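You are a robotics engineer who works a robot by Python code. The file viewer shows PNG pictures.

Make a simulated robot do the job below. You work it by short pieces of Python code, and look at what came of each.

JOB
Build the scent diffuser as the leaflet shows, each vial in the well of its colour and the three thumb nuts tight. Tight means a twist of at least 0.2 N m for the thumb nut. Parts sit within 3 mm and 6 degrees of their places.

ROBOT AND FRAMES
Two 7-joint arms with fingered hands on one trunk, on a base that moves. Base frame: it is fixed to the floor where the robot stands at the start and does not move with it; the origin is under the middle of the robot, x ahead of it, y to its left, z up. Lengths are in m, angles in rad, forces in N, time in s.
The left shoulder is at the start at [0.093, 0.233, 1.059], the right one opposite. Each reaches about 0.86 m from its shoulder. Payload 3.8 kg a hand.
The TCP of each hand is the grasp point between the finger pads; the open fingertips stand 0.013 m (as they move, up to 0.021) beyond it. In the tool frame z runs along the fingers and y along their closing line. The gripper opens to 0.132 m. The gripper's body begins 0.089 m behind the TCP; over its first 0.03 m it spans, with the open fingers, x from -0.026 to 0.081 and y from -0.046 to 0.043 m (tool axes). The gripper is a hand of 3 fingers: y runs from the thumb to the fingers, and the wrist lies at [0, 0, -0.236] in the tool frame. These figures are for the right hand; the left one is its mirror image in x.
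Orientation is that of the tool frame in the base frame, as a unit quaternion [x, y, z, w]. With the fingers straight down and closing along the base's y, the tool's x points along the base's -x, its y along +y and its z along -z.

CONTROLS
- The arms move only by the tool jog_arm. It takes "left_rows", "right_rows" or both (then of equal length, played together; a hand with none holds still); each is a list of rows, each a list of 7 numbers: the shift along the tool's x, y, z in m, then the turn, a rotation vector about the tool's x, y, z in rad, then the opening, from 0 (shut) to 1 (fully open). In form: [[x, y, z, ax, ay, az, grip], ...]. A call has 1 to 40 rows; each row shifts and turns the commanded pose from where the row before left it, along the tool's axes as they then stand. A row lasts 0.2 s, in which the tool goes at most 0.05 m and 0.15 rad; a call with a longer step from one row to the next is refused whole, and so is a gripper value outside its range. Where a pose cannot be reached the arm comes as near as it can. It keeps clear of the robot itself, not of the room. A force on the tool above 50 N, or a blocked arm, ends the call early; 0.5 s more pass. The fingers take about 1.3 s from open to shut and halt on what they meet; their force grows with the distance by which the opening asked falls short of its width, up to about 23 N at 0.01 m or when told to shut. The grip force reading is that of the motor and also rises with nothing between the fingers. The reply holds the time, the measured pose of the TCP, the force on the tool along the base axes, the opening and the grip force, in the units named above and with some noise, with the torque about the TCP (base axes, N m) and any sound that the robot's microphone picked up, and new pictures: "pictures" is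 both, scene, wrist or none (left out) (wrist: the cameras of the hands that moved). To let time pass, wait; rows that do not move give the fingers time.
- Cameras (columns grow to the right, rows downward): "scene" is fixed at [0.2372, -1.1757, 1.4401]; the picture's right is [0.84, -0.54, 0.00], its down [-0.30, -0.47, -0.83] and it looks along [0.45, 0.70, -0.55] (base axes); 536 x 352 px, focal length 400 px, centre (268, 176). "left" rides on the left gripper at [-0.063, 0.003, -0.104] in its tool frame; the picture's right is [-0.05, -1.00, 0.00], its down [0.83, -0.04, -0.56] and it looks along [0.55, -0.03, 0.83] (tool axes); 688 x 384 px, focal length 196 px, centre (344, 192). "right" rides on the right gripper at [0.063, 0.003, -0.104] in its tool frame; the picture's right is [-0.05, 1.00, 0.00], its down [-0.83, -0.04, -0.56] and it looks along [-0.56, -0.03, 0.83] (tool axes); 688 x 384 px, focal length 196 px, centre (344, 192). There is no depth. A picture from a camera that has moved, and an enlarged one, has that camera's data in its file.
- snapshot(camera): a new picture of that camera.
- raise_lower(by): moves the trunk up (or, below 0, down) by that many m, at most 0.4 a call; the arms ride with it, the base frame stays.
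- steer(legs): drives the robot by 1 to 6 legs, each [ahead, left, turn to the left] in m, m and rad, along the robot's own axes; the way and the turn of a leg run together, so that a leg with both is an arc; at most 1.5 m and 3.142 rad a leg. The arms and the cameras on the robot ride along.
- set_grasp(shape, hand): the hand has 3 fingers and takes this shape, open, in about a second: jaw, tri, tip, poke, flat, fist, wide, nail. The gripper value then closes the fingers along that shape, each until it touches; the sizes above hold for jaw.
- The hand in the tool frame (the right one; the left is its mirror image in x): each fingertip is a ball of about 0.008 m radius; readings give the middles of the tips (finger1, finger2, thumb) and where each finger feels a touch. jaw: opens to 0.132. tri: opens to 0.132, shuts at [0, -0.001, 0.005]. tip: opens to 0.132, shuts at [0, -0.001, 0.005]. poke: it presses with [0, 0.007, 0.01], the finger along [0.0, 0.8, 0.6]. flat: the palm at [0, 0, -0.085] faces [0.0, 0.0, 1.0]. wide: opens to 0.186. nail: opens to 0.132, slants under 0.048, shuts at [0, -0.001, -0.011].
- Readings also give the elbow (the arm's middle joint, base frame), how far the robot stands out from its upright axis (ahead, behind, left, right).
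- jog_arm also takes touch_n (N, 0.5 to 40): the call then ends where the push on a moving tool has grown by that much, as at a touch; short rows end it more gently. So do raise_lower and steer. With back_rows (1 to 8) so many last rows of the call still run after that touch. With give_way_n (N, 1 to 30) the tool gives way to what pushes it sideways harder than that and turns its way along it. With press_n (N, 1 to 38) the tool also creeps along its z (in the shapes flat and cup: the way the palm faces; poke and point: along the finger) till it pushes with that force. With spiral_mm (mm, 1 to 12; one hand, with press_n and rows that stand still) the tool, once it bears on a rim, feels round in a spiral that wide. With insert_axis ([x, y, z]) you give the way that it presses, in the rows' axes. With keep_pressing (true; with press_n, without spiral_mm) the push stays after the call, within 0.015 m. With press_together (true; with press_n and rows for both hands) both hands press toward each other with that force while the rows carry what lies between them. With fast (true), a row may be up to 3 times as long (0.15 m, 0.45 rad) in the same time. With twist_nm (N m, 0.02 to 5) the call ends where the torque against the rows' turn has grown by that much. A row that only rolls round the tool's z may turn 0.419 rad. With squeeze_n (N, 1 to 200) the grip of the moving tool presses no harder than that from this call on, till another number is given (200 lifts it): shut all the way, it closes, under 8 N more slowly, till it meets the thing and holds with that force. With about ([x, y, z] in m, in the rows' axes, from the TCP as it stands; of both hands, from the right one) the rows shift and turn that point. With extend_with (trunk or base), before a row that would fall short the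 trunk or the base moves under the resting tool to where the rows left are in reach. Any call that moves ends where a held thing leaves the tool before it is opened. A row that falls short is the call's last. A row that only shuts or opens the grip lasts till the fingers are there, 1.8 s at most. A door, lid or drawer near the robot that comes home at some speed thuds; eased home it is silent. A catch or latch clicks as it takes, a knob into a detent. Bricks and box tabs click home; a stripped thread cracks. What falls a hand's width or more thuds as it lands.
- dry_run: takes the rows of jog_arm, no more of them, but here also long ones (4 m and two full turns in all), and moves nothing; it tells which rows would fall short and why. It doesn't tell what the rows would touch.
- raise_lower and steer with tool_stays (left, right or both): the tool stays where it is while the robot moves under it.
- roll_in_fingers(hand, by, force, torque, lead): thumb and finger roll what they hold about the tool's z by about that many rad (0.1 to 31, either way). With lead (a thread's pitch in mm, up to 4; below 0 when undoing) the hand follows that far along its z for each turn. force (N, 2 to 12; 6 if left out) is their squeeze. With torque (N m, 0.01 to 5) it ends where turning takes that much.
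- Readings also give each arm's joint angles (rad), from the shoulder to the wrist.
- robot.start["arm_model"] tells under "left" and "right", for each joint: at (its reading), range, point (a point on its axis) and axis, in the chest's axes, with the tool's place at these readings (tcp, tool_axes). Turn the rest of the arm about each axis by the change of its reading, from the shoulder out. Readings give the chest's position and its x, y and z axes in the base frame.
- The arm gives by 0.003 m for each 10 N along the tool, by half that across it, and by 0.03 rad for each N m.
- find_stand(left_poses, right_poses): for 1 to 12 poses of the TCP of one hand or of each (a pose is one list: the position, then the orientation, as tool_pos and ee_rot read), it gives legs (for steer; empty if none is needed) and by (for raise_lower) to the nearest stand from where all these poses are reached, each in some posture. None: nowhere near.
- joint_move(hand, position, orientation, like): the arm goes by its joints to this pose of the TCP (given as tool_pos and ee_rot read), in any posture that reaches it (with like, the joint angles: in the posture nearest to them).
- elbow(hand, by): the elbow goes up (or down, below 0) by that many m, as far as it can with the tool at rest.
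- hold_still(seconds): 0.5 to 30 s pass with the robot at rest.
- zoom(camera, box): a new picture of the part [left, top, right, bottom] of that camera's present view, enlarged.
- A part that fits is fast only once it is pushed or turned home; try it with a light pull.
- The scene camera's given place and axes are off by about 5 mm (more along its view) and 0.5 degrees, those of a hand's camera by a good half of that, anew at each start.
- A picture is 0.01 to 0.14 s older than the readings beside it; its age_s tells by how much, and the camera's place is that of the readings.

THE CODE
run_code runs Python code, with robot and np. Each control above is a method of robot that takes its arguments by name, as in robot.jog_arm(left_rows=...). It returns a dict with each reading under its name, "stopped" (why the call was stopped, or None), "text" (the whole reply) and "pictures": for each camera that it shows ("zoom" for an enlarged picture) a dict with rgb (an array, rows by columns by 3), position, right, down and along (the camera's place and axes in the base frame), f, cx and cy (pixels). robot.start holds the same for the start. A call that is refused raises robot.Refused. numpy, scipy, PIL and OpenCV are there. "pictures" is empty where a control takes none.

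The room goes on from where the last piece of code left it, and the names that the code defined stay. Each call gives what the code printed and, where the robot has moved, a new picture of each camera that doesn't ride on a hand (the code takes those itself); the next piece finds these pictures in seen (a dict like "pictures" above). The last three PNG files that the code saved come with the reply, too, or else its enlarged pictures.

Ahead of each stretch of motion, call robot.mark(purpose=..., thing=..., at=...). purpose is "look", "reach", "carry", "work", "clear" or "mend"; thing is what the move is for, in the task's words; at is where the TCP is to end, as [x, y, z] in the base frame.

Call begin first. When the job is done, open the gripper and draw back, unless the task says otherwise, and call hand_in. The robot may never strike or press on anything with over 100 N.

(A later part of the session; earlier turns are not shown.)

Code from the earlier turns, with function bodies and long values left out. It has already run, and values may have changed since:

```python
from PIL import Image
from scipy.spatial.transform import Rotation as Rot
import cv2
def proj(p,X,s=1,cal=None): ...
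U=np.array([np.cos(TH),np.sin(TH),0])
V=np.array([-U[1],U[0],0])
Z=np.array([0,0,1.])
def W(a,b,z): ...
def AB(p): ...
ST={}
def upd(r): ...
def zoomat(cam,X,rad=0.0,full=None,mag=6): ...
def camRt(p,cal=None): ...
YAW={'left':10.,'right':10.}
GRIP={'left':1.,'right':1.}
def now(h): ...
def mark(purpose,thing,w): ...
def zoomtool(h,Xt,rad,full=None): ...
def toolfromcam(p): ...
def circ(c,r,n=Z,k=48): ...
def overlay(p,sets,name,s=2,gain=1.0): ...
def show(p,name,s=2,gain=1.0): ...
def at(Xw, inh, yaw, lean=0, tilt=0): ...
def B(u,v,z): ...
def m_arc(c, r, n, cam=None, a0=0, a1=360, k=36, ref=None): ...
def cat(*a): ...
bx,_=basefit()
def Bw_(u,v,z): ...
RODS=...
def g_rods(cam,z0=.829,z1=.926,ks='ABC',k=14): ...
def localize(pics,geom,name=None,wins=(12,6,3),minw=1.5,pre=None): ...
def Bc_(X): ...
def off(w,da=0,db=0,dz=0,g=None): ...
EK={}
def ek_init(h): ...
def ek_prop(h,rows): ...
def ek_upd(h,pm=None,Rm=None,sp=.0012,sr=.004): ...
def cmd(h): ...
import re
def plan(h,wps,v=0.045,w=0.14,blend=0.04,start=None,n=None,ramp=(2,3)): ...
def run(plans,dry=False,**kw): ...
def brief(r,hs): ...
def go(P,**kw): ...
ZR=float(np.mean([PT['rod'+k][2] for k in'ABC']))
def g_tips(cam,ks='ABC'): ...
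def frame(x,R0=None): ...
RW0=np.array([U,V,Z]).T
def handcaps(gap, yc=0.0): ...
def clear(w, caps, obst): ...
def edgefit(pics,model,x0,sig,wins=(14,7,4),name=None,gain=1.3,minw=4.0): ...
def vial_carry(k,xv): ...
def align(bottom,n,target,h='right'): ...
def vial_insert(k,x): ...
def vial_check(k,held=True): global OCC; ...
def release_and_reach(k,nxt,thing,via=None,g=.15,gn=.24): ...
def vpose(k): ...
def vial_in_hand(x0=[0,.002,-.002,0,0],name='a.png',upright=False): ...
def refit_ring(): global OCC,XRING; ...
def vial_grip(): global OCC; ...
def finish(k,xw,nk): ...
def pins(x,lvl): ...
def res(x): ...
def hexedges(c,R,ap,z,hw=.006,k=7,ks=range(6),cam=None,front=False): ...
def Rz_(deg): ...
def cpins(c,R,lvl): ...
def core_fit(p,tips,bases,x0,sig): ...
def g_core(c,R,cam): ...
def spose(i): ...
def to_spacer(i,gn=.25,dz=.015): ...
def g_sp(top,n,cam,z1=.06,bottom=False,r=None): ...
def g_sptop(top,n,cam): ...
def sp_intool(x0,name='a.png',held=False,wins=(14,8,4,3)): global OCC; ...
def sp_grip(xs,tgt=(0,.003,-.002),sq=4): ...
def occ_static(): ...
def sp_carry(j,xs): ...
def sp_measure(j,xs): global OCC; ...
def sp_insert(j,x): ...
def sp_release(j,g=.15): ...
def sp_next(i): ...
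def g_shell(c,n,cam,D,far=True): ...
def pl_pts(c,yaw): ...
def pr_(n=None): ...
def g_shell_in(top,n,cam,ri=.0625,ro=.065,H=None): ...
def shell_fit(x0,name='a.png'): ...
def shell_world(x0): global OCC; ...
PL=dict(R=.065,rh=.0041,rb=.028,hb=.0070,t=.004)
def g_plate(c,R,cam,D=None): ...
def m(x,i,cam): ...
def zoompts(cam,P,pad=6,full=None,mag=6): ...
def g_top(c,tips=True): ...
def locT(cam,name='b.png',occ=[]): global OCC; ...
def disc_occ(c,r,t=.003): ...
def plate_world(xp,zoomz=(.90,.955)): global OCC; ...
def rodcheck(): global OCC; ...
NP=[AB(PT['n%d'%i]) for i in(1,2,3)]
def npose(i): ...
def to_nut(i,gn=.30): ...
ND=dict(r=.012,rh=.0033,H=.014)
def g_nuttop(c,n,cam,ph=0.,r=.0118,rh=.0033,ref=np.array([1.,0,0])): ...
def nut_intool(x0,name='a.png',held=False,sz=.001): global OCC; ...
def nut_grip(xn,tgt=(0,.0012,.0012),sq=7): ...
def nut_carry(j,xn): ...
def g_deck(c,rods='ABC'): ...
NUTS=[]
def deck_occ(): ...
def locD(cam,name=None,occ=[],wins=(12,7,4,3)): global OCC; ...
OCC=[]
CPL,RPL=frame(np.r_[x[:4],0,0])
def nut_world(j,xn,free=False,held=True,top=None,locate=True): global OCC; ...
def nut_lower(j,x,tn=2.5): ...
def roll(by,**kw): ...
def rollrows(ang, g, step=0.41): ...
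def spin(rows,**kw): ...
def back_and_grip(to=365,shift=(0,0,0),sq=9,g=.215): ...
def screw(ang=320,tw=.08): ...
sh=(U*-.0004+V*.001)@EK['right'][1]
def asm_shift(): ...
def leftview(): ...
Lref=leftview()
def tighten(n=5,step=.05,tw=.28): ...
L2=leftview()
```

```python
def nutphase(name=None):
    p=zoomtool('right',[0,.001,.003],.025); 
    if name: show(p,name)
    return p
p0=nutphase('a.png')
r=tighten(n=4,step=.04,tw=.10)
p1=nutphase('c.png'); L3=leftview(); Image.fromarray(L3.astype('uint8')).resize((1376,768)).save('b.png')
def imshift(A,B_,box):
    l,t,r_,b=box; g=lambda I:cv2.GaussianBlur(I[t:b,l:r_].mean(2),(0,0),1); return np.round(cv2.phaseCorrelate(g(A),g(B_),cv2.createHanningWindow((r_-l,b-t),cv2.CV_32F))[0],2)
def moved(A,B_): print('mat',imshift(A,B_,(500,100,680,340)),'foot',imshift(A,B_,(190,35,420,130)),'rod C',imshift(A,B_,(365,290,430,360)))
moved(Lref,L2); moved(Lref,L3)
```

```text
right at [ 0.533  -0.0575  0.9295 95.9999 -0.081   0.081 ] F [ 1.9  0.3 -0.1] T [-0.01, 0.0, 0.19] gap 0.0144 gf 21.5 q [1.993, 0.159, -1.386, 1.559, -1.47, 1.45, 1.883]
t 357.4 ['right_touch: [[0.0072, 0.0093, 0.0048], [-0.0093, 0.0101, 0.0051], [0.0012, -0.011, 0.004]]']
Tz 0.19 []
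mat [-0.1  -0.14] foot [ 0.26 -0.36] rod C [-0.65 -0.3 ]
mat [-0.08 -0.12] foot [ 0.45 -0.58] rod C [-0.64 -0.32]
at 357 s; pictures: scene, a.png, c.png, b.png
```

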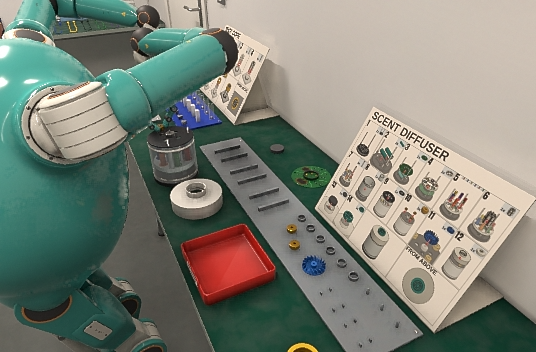

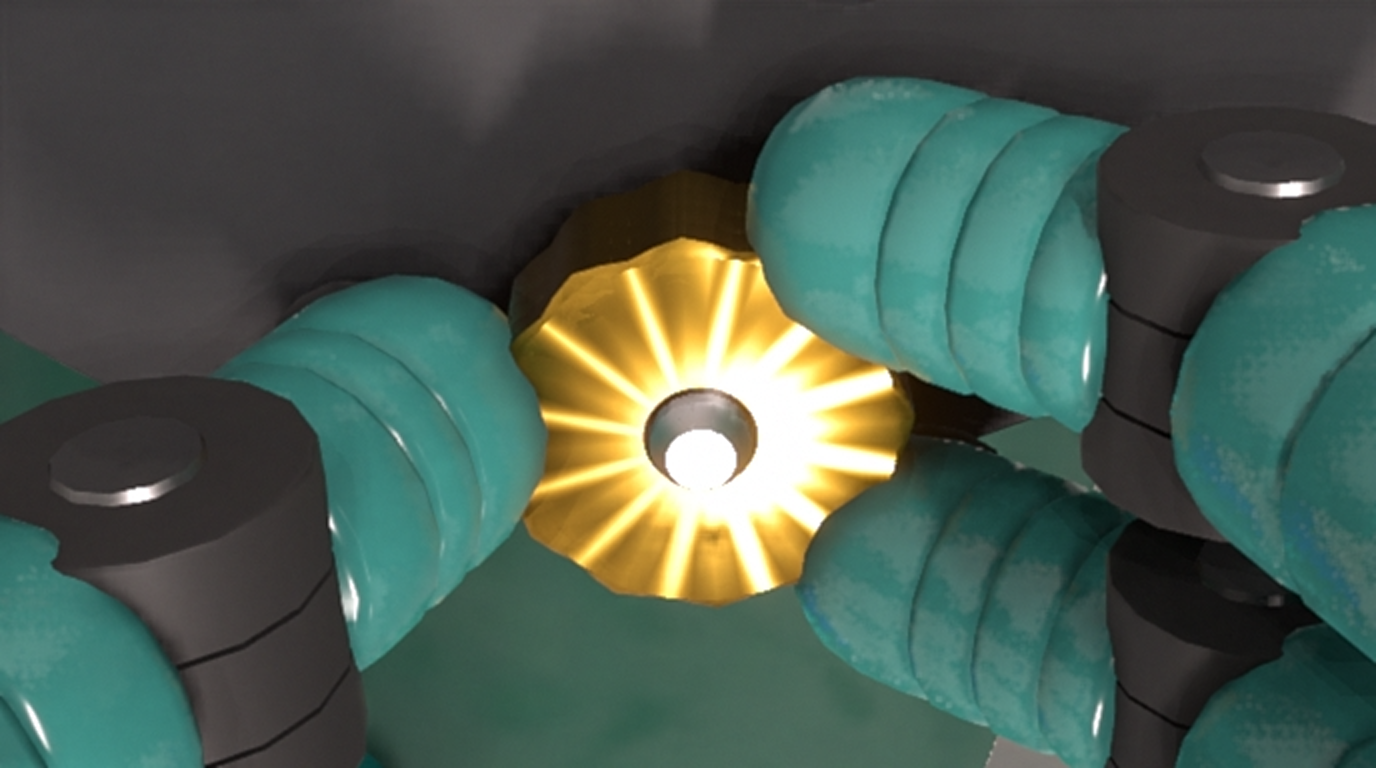

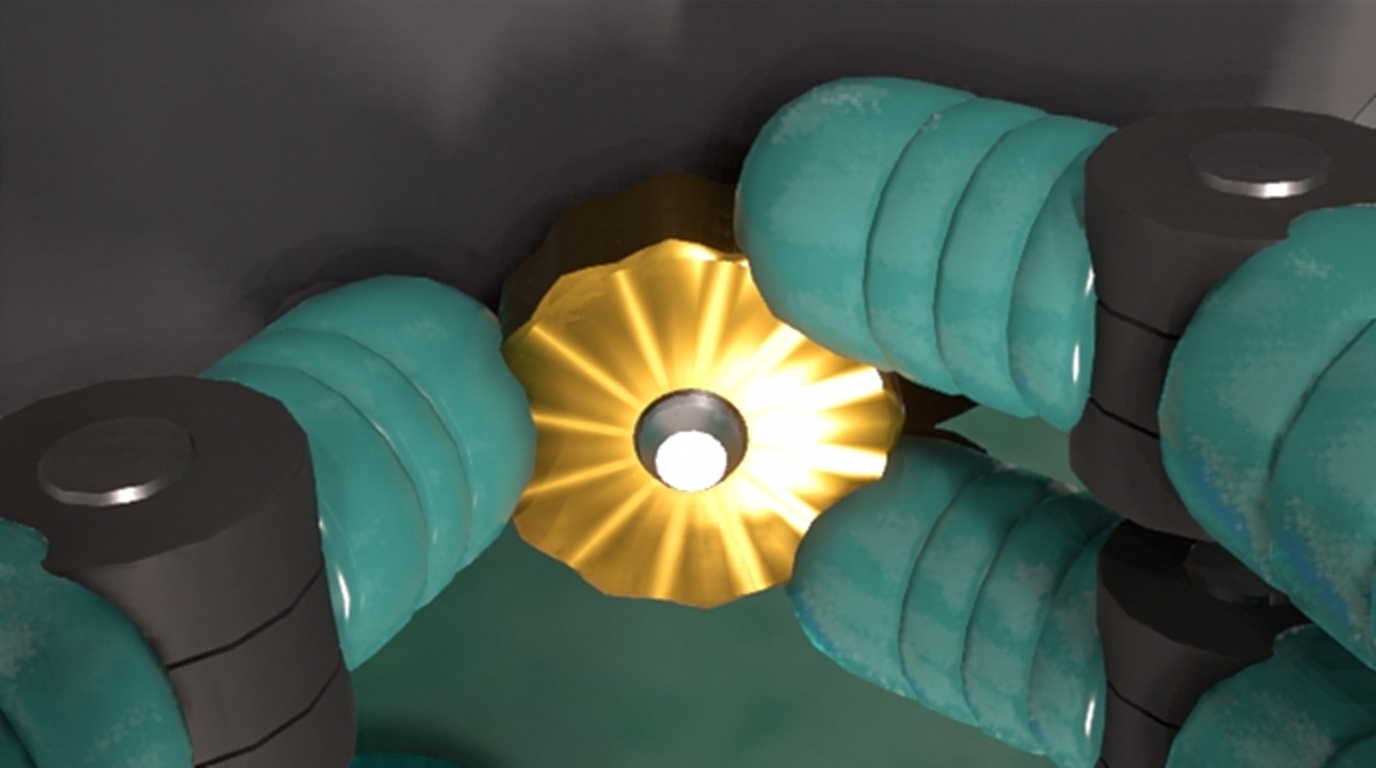

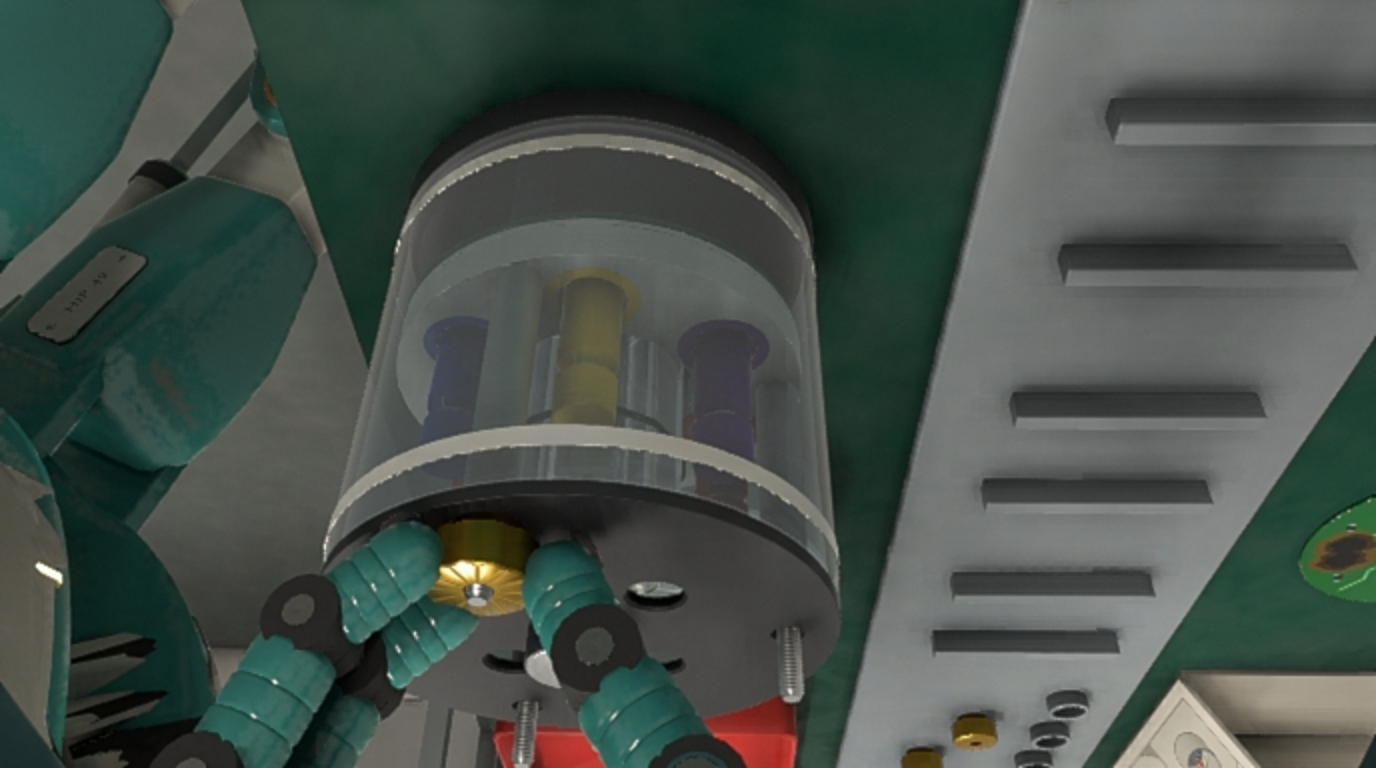

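```python
r=tighten(n=8,step=.05,tw=.11)
p1=nutphase('c.png'); L3=leftview(); Image.fromarray(L3.astype('uint8')).resize((1376,768)).save('b.png'); moved(Lref,L3)
```

```text
right at [ 0.5326 -0.058   0.9294 73.3166 -0.0954 -0.0635] F [ 1.8 -1.4  0.6] T [-0.01, 0.02, 0.33] gap 0.0145 gf 22.1 q [2.004, 0.164, -1.396, 1.564, -1.459, 1.436, 2.281]
t 359.6 ['right_touch: [[0.0071, 0.0093, 0.0059], [-0.0086, 0.0096, 0.0047], [0.0006, -0.0119, 0.0042]]']
Tz 0.33 []
mat [-0.08 -0.12] foot [-1.03 -0.18] rod C [-0.63 -0.13]
at 360 s; pictures: scene, c.png, b.png
```

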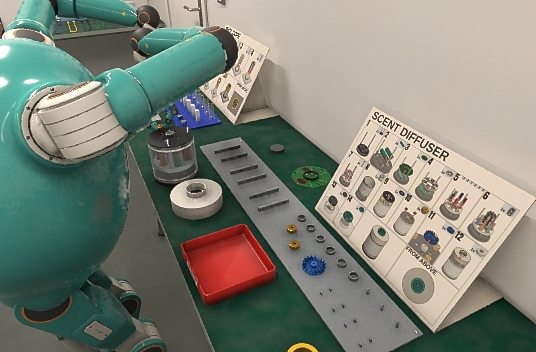

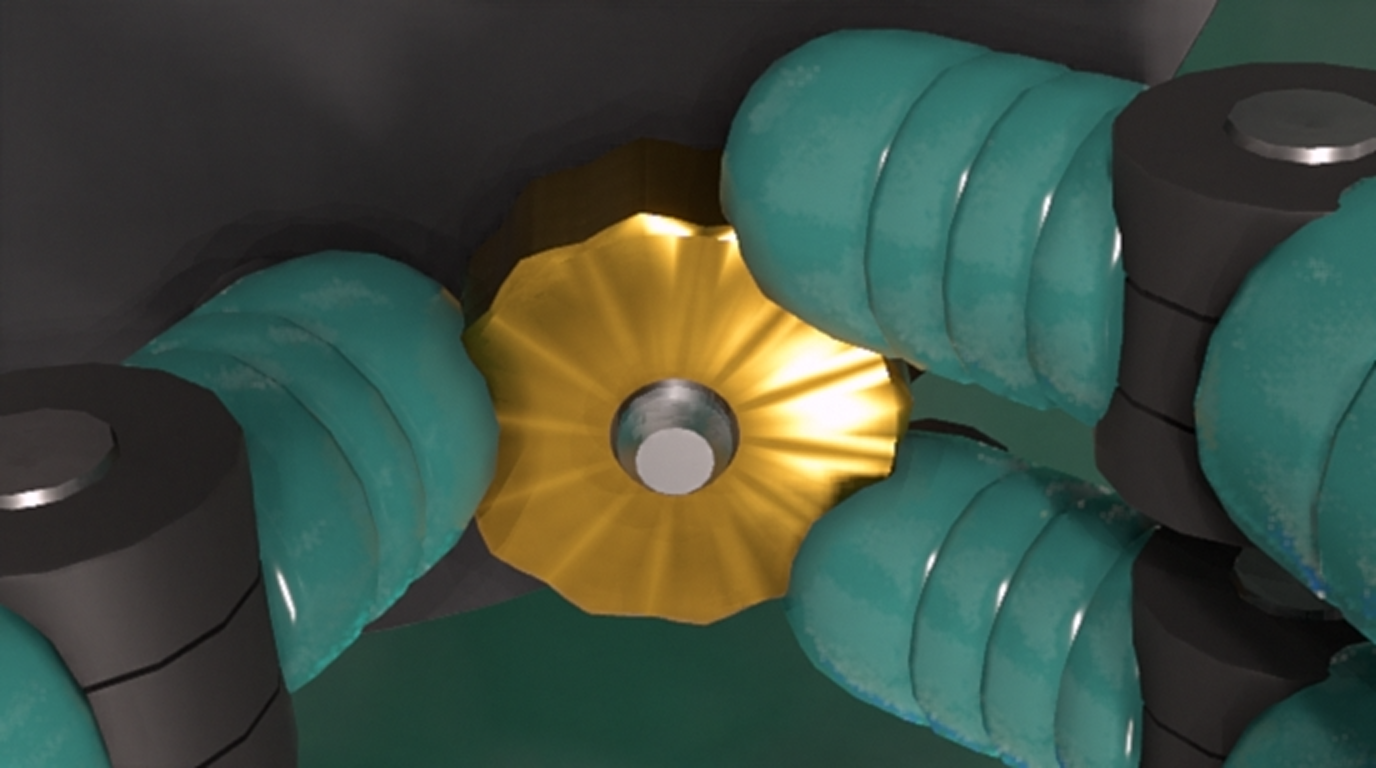

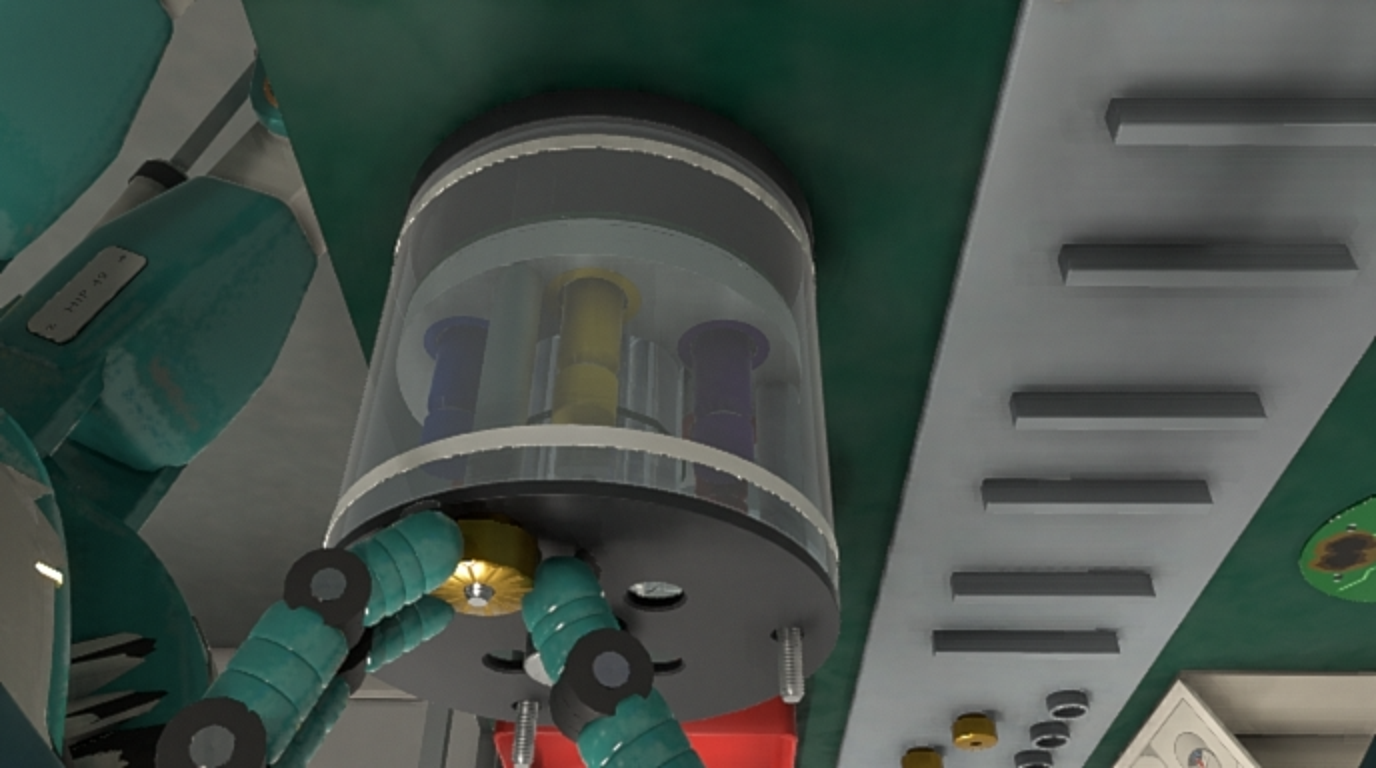

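```python
c0=np.r_[cmd('right'),.2]
for j in 'BC':
    a,b,_=B(*RODS[j],0)
    Pd=np.array([c0,off(c0,dz=.04),(a,b,.97,200,0,0,.2),(a,b,.97,300,0,0,.2),(a,b,.952,368,0,0,.2),(a,b,.93,368,0,0,.2)]+[(a,b,.93,y,0,0,.2) for y in(320,270,220,170,120,70,45)])
    print(j); run({'right':Pd},dry=True)
nob=[(*p[:2],.80,.012) for p in NP]+[(.780,b_,.794,.011) for b_ in np.arange(-.4395,-.7,-.04)]+[(.717,-.620,.80,.027)]
for i in(1,2): print(i,[(yw,round(clear([NP[i][0],NP[i][1],.802,yw,0,0],handcaps(.04),[o for k,o in enumerate(nob) if k>i])*1000)) for yw in range(180,285,15)])
```

```text
B
{'right_rows': 12} ['every row is in reach']
C
{'right_rows': 12} ['every row is in reach']
1 [(180, 2), (195, 6), (210, 6), (225, 4), (240, 7), (255, 3), (270, 2)]
2 [(180, 3), (195, 2), (210, 1), (225, 5), (240, 11), (255, 18), (270, 18)]
at 360 s; pictures: scene
```

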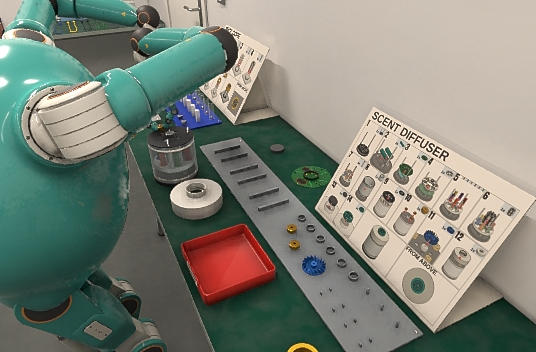

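```python
def nut_release(j):
    NUTS.append(j); c0=cmd('right'); w0=np.r_[c0,0]; mark('clear','thumb nut',(c0[0],c0[1],.96))
    return go({'right':np.array([w0,off(w0,0,0,0,.215)]+[off(w0,0,0,d,gg) for d,gg in((.008,.215),(.022,.24))])},squeeze_n=9)
def nut_next(i,yw,gn=.28):
    nxt=np.array([NP[i][0]+.001,NP[i][1],.8022,yw,0,0]); mark('reach','thumb nut',nxt); c1=cmd('right'); y0=c1[3]
    P=plan('right',[(c1[0]+.01,c1[1]-.012,.975,y0+5,0,0,gn),(.70,-.29,.97,y0+.5*(yw-y0),0,0,gn),(nxt[0]+.004,nxt[1]+.03,.895,yw-4,0,0,gn),off(nxt,dz=.05,g=gn),off(nxt,dz=.016,g=gn)],w=.143,blend=[.015,.09,.04,.02],ramp=(2,4)); print(len(P))
    r=go({'right':P}); pt,Rt=EK['right'][:2]
    return nut_intool((W(*NP[i])+U*.001-pt)@Rt)
nut_release('A'); xn=nut_next(1,205)
locD('left','b.png')
```

```text
right at [ 0.5331 -0.0576  0.9538 72.5859 -0.1915 -0.1258] F [0.4 0.3 0.5] T [0.01, 0.0, 0.0] gap 0.0311 gf 0.1 q [2.035, 0.178, -1.361, 1.56, -1.424, 1.468, 2.283]
t 361.4 []
22
right at [  0.7313  -0.4978   0.8206 204.5289   0.1315  -0.0946] F [-0.1  0.2 -0.4] T [-0.07, 0.0, 0.01] gap 0.0357 gf 0.0 q [1.354, 1.354, -1.363, 1.946, -1.679, 1.23, -0.901]
t 366.1 []
nut in tool [ 0.0033 -0.0017  0.0166] [0.07 0.01] [0.13 0.04 0.27] (0.69, 0.47, [96])
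view left [1.63 0.78 0.22 0.15 0.42 0.45] sd [0.43 0.25 0.39 0.99 1.26 1.14] (0.5, 0.69, [286])
at 366 s; pictures: scene, a.png, b.png
```

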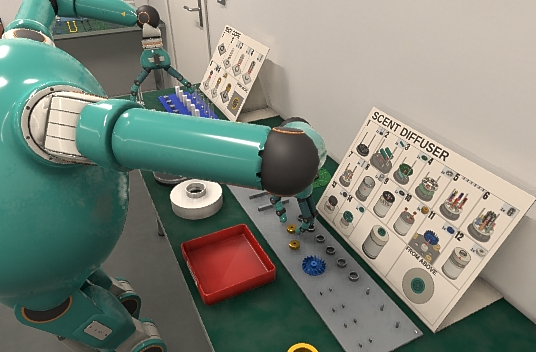

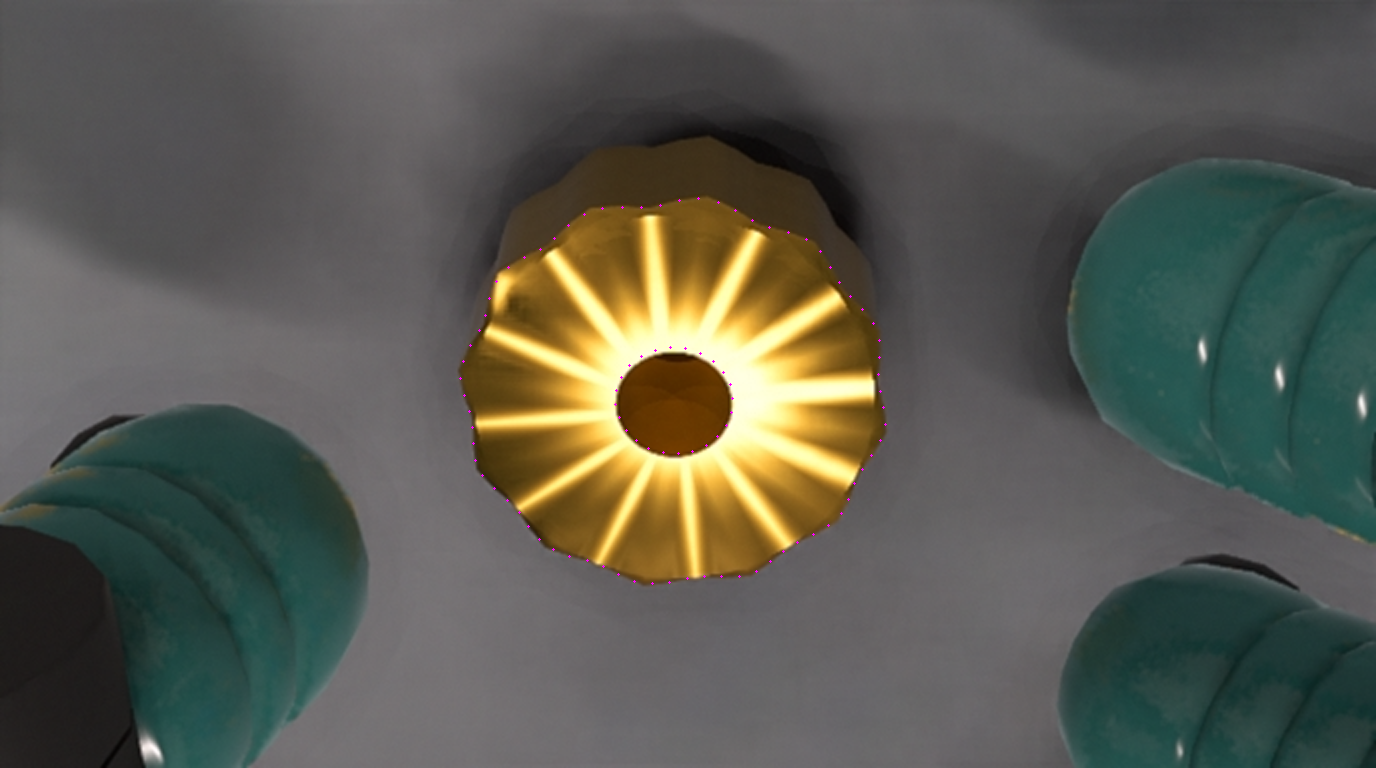

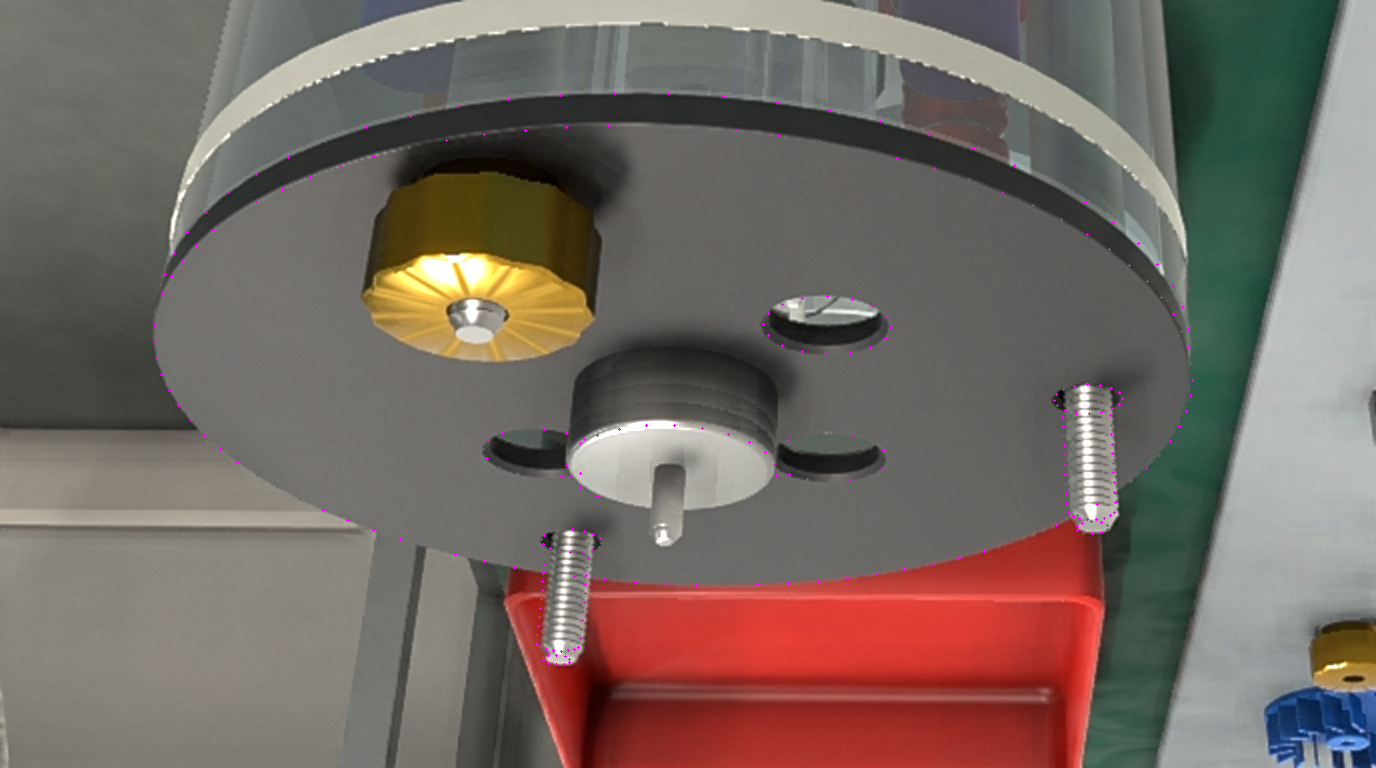

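```python
def refit_plate():
    global OCC,CPL,RPL
    rods=''.join(k for k in 'ABC' if k not in NUTS); OCC=deck_occ()
    pd=zoompts('left',np.vstack([circ(CPL-Z*.005,.067,Z,16),circ(CPL+Z*.018,.056,Z,16)])); OCC=[]
    localize([pd],lambda c,i:cat(g_rods(c,.916,.927,ks=rods,k=14),g_tips(c,rods),*[m_arc(Bw_(*RODS[k],ZR),.0019,Z,c,k=14) for k in NUTS]),wins=(6,3)); OCC=deck_occ()
    e=Rot.from_matrix(RW0.T@RPL).as_euler('ZYX')
    x,sd,q=edgefit([pd],lambda x,i,c:cat(g_plate(*frame(x),c),m_arc(x[:3]-Z*.004,PL['R'],Z,c,-75,75,k=30)),[*CPL,*e],[.0004,.0003,.0001,.005,.001,.001],wins=(6,3),minw=1.2); OCC=[]
    print('plate',Bc_(x[:3]),np.degrees(x[3:]),q); CPL,RPL=frame(np.r_[x[:2],CPL[2],x[3],0,0])
refit_plate()
r=nut_grip(xn,tgt=(0,.0012,.0022),sq=9)
if ST['right_finger_force']<3: r=spin([[0,0,0,0,0,0,0]]*2)
xn=nut_intool([0,.0012,.0022],held=True,name=None); assert len(ST['right_touch'])==3 and ST['right_finger_force']>3
def nut_carry(j,xn,yw=366):
    a,b,_=B(*RODS[j],0); hv=at((a,b,ZR+.007+ND['H']),xn[:3],yw)
    mark('carry','thumb nut',(hv[0],hv[1],.933)); c1=cmd('right'); y0=c1[3]
    P=plan('right',[(c1[0],c1[1],c1[2]+.09,y0+12,0,0),(.70,max(c1[1]+.15,-.31),.975,y0+.55*(yw-y0),0,0),(hv[0]+.004,hv[1]-.008,.98,yw-4,0,0),hv],w=.143,blend=[.05,.09,.02],ramp=(3,4)); print(len(P))
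    assert all(p[2]>.965 or np.hypot(p[0]-hv[0],p[1]-hv[1])<.008 for p in P if np.hypot(p[0]-bx[0],p[1]-bx[1])<.12)
    return go({'right':P})
r=nut_carry('B',xn); xn=nut_intool(xn,held=True,name=None); xw,xh=nut_world('B',xn); show(zoomat('scene',Bw_(*RODS['B'],.93),.02),'c.png')
```

```text
view left [ 1.51  0.72 -0.47  0.4  -0.28  1.27] sd [0.4  0.36 0.52 1.22 1.29 1.24] (0.83, 0.37, [106])
plate [-0.0003 -0.0002  0.9137] [-1.4174 -0.0119 -0.0478] (0.79, 0.26, [194])
right at [  0.7336  -0.4938   0.8042 204.5291   0.1131   0.0184] F [-0.1  0.1 -0.3] T [-0.04, 0.01, 0.01] gap 0.0164 gf 5.5 q [1.335, 1.325, -1.372, 1.922, -1.705, 1.215, -0.894]
t 367.9 ['right_touch: [[0.0066, 0.0098, 0.0047], [-0.0078, 0.0127, 0.0045], [0.0005, -0.0091, 0.0038]]']
[[0.0117, 0.0153, 0.0048], [-0.0117, 0.0189, 0.0055], [-0.0003, -0.0173, 0.0033]]
nut in tool [0.0001 0.0019 0.002 ] [0.33 0.73] [0.24 0.05 0.42] (0.59, 0.55, [86])
25
right at [  0.5305  -0.1563   0.952  365.7708  -0.3438   0.0007] F [ 0.4  0.3 -0.4] T [-0.02, 0.01, 0.04] gap 0.0128 gf 9.1 q [1.862, 0.421, -1.255, 1.976, -1.517, 1.574, -2.686]
t 373.2 ['right_touch: [[0.0079, 0.0104, 0.0046], [-0.0071, 0.0135, 0.005], [-0.0003, -0.009, 0.0051]]']
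nut in tool [0.     0.0029 0.0024] [-1.39 -0.36] [0.27 0.04 0.46] (0.73, 0.23, [71])
view left [ 1.31  0.84 -0.37  0.94 -0.09  0.3 ] sd [0.4  0.25 0.33 0.96 1.18 1.05] (0.68, 0.27, [275])
view right [-0.05  0.41  0.99 -0.3  -0.27 -0.09] sd [0.28 0.29 0.2  1.48 1.52 1.4 ] (0.65, 0.5, [152])
top - rod tip [0.0018 0.001  0.0181] foot [0.0019 0.001  0.0041] tilt [-0.45 -0.27] [0.014  0.0085] [ 0.08  0.05  0.12  9.51 11.12  0.09  0.1 ] (0.7, 0.45, [53, 26]) in hand [-0.0011  0.0029  0.0043]
at 373 s; pictures: scene, a.png, b.png, c.png
```

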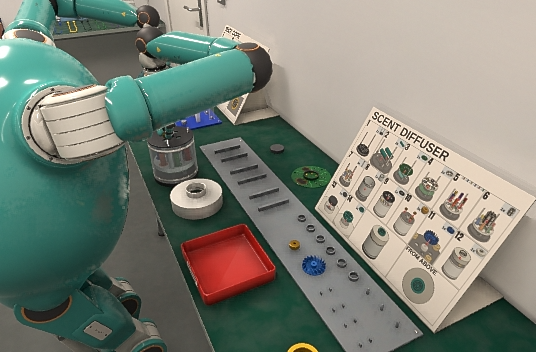

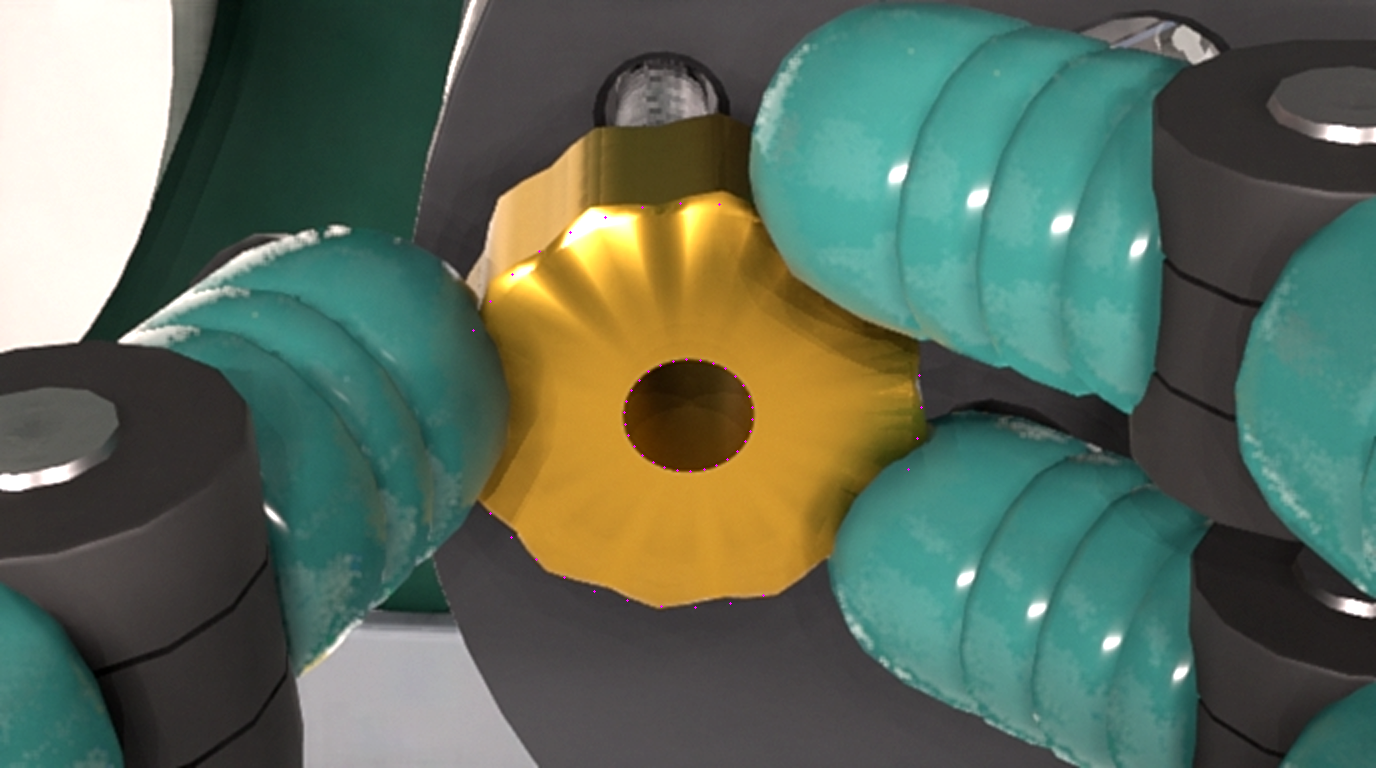

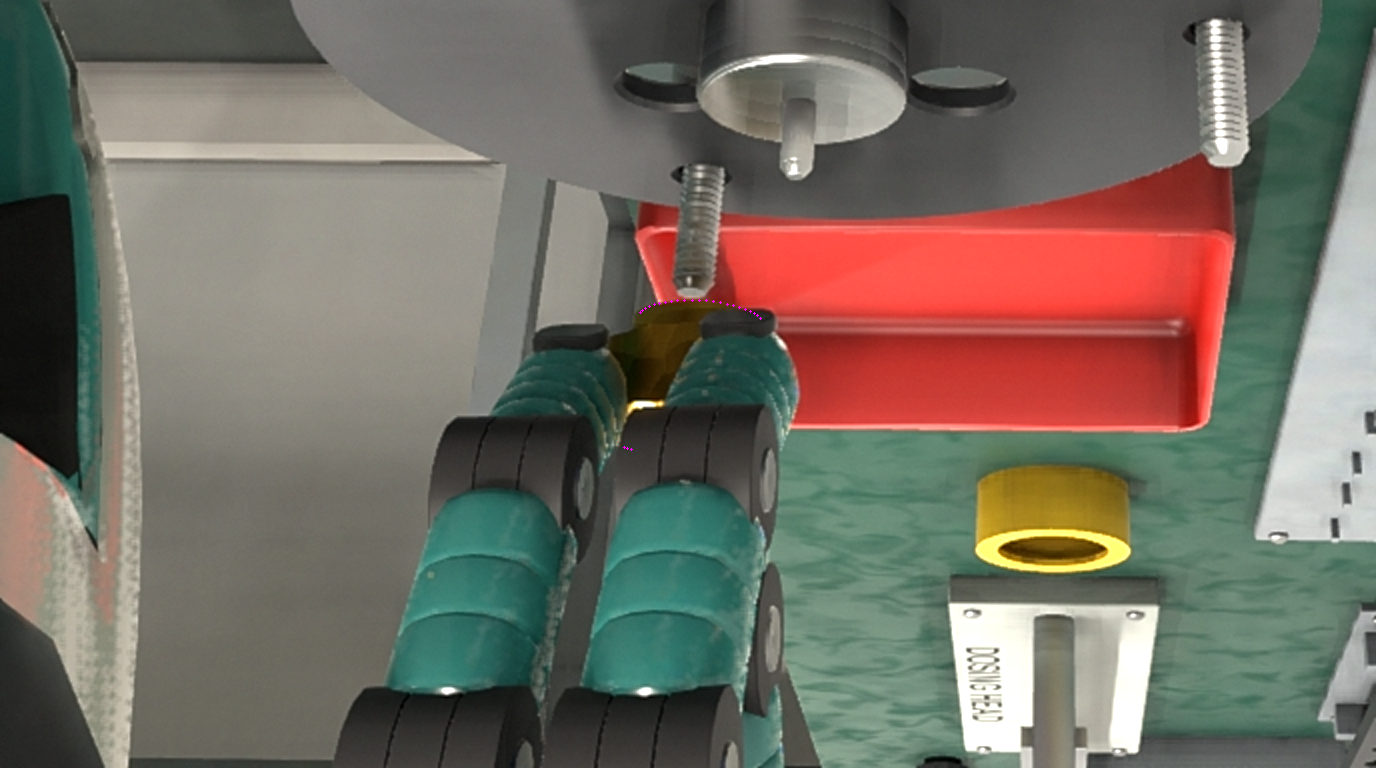

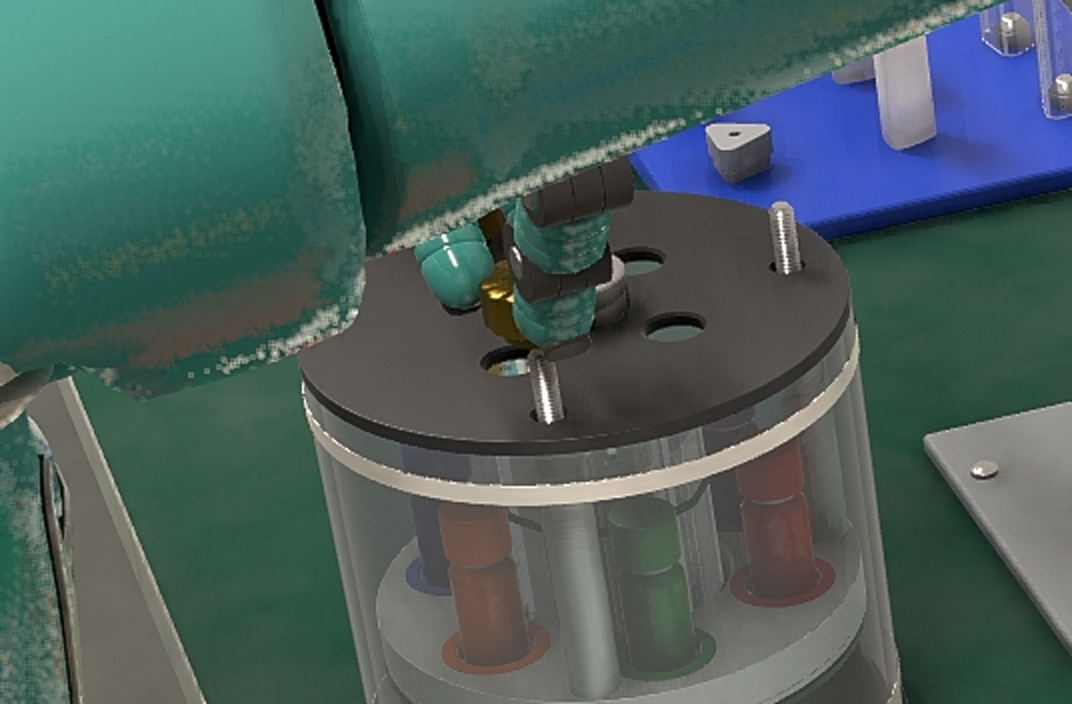

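```python
pt,Rt=toolfromcam(locD('right',None,[(xw[:3]-Z*.005,xw[:3]-Z*.007,.014)])); t2=pt+Rt@xn[:3]; print(AB(t2-Bw_(*RODS['B'],ZR)))
p=zoomat('left',xw[:3]-Z*.014,.005); cam=camRt(p)[1]
im=np.asarray(p['rgb']); overlay(p,[m_arc(xw[:3]-Z*.014,.0085,Z,cam,-90,90,12)[0],m_arc(t2-Z*.014,.0085,Z,cam,-90,90,12)[0],g_tips(cam,'B')[0]],'tmp.png',4,1.8)
I=Image.open('tmp.png'); u=proj(p,xw[:3]-Z*.014,4).ravel(); I.crop((int(u[0]-500),int(u[1]-330),int(u[0]+500),int(u[1]+270))).save('a.png')
import os; os.remove('tmp.png')
```

```text
view right [ 0.07  0.49  1.09 -0.3  -0.43  0.03] sd [0.29 0.29 0.2  1.49 1.53 1.44] (0.57, 0.5, [150])
[0.0008 0.001  0.02  ]
at 373 s; pictures: a.png
```

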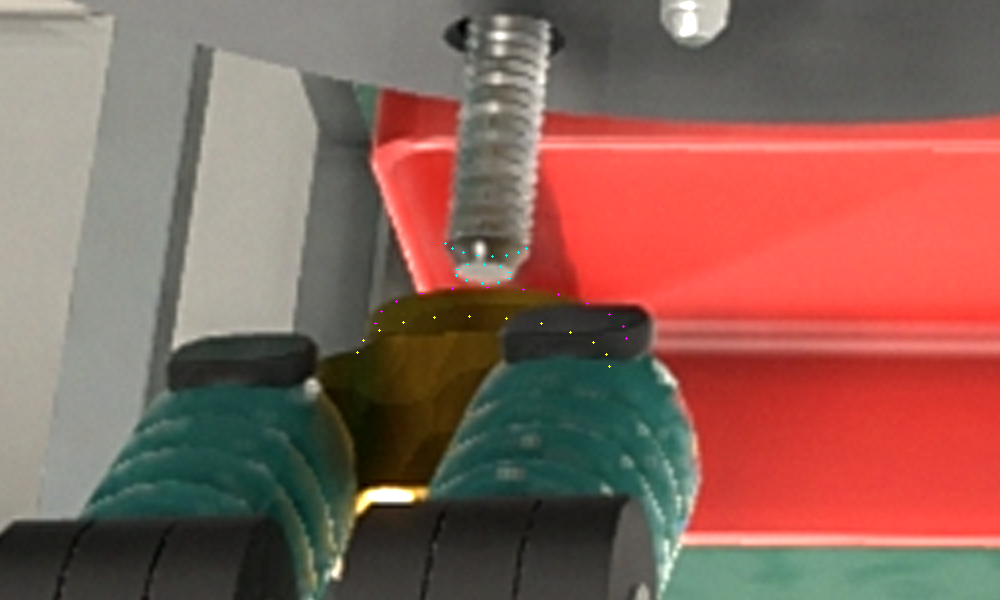

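```python
xw[:3]=Bw_(*RODS['B'],ZR)+U*.0014+V*.001+Z*.0187; xw[3:5]=0
def nut_lower(j,x,tn=2.5):
    n=Z+x[3]*U+x[4]*V; bot=x[:3]-n*x[5]; d=AB(Bw_(*RODS[j],ZR+.002)-bot); w0=np.r_[cmd('right'),0]; w1=off(w0,*d); w1[4:6]=0
    r=go({'right':np.array([w0,w1]+[off(w1,0,0,-s) for s in(.002,.004,.007,.010,.012,.014,.016,.018)])},touch_n=tn)
    zb=cmd('right')[2]-w1[2]+ZR+.002; print('foot at',round(zb,4)); return r,zb
r,zb=nut_lower('B',xw)
p=zoomtool('right',[0,.002,.003],.025); show(p,'a.png'); show(zoomat('left',Bw_(*RODS['B'],.925),.01),'b.png',gain=1.5)
```

```text
right at [  0.5292  -0.1584   0.9357 365.6562  -0.3438   0.001 ] F [ 0.2 -0.3  0.9] T [0.02, 0.04, 0.0] gap 0.0135 gf 9.1 q [1.836, 0.414, -1.285, 1.983, -1.553, 1.555, -2.679]
t 375.6 ['right_touch: [[0.008, 0.0099, 0.0049], [-0.0075, 0.0135, 0.0042], [-0.0002, -0.0077, 0.0052]]', "stopped in row 9 (right hand): the force on the tool changed by as much as was asked; the commanded pose now lies on the row's line, as far along as the tool got"]
foot at 0.9175
at 376 s; pictures: scene, a.png, b.png
```

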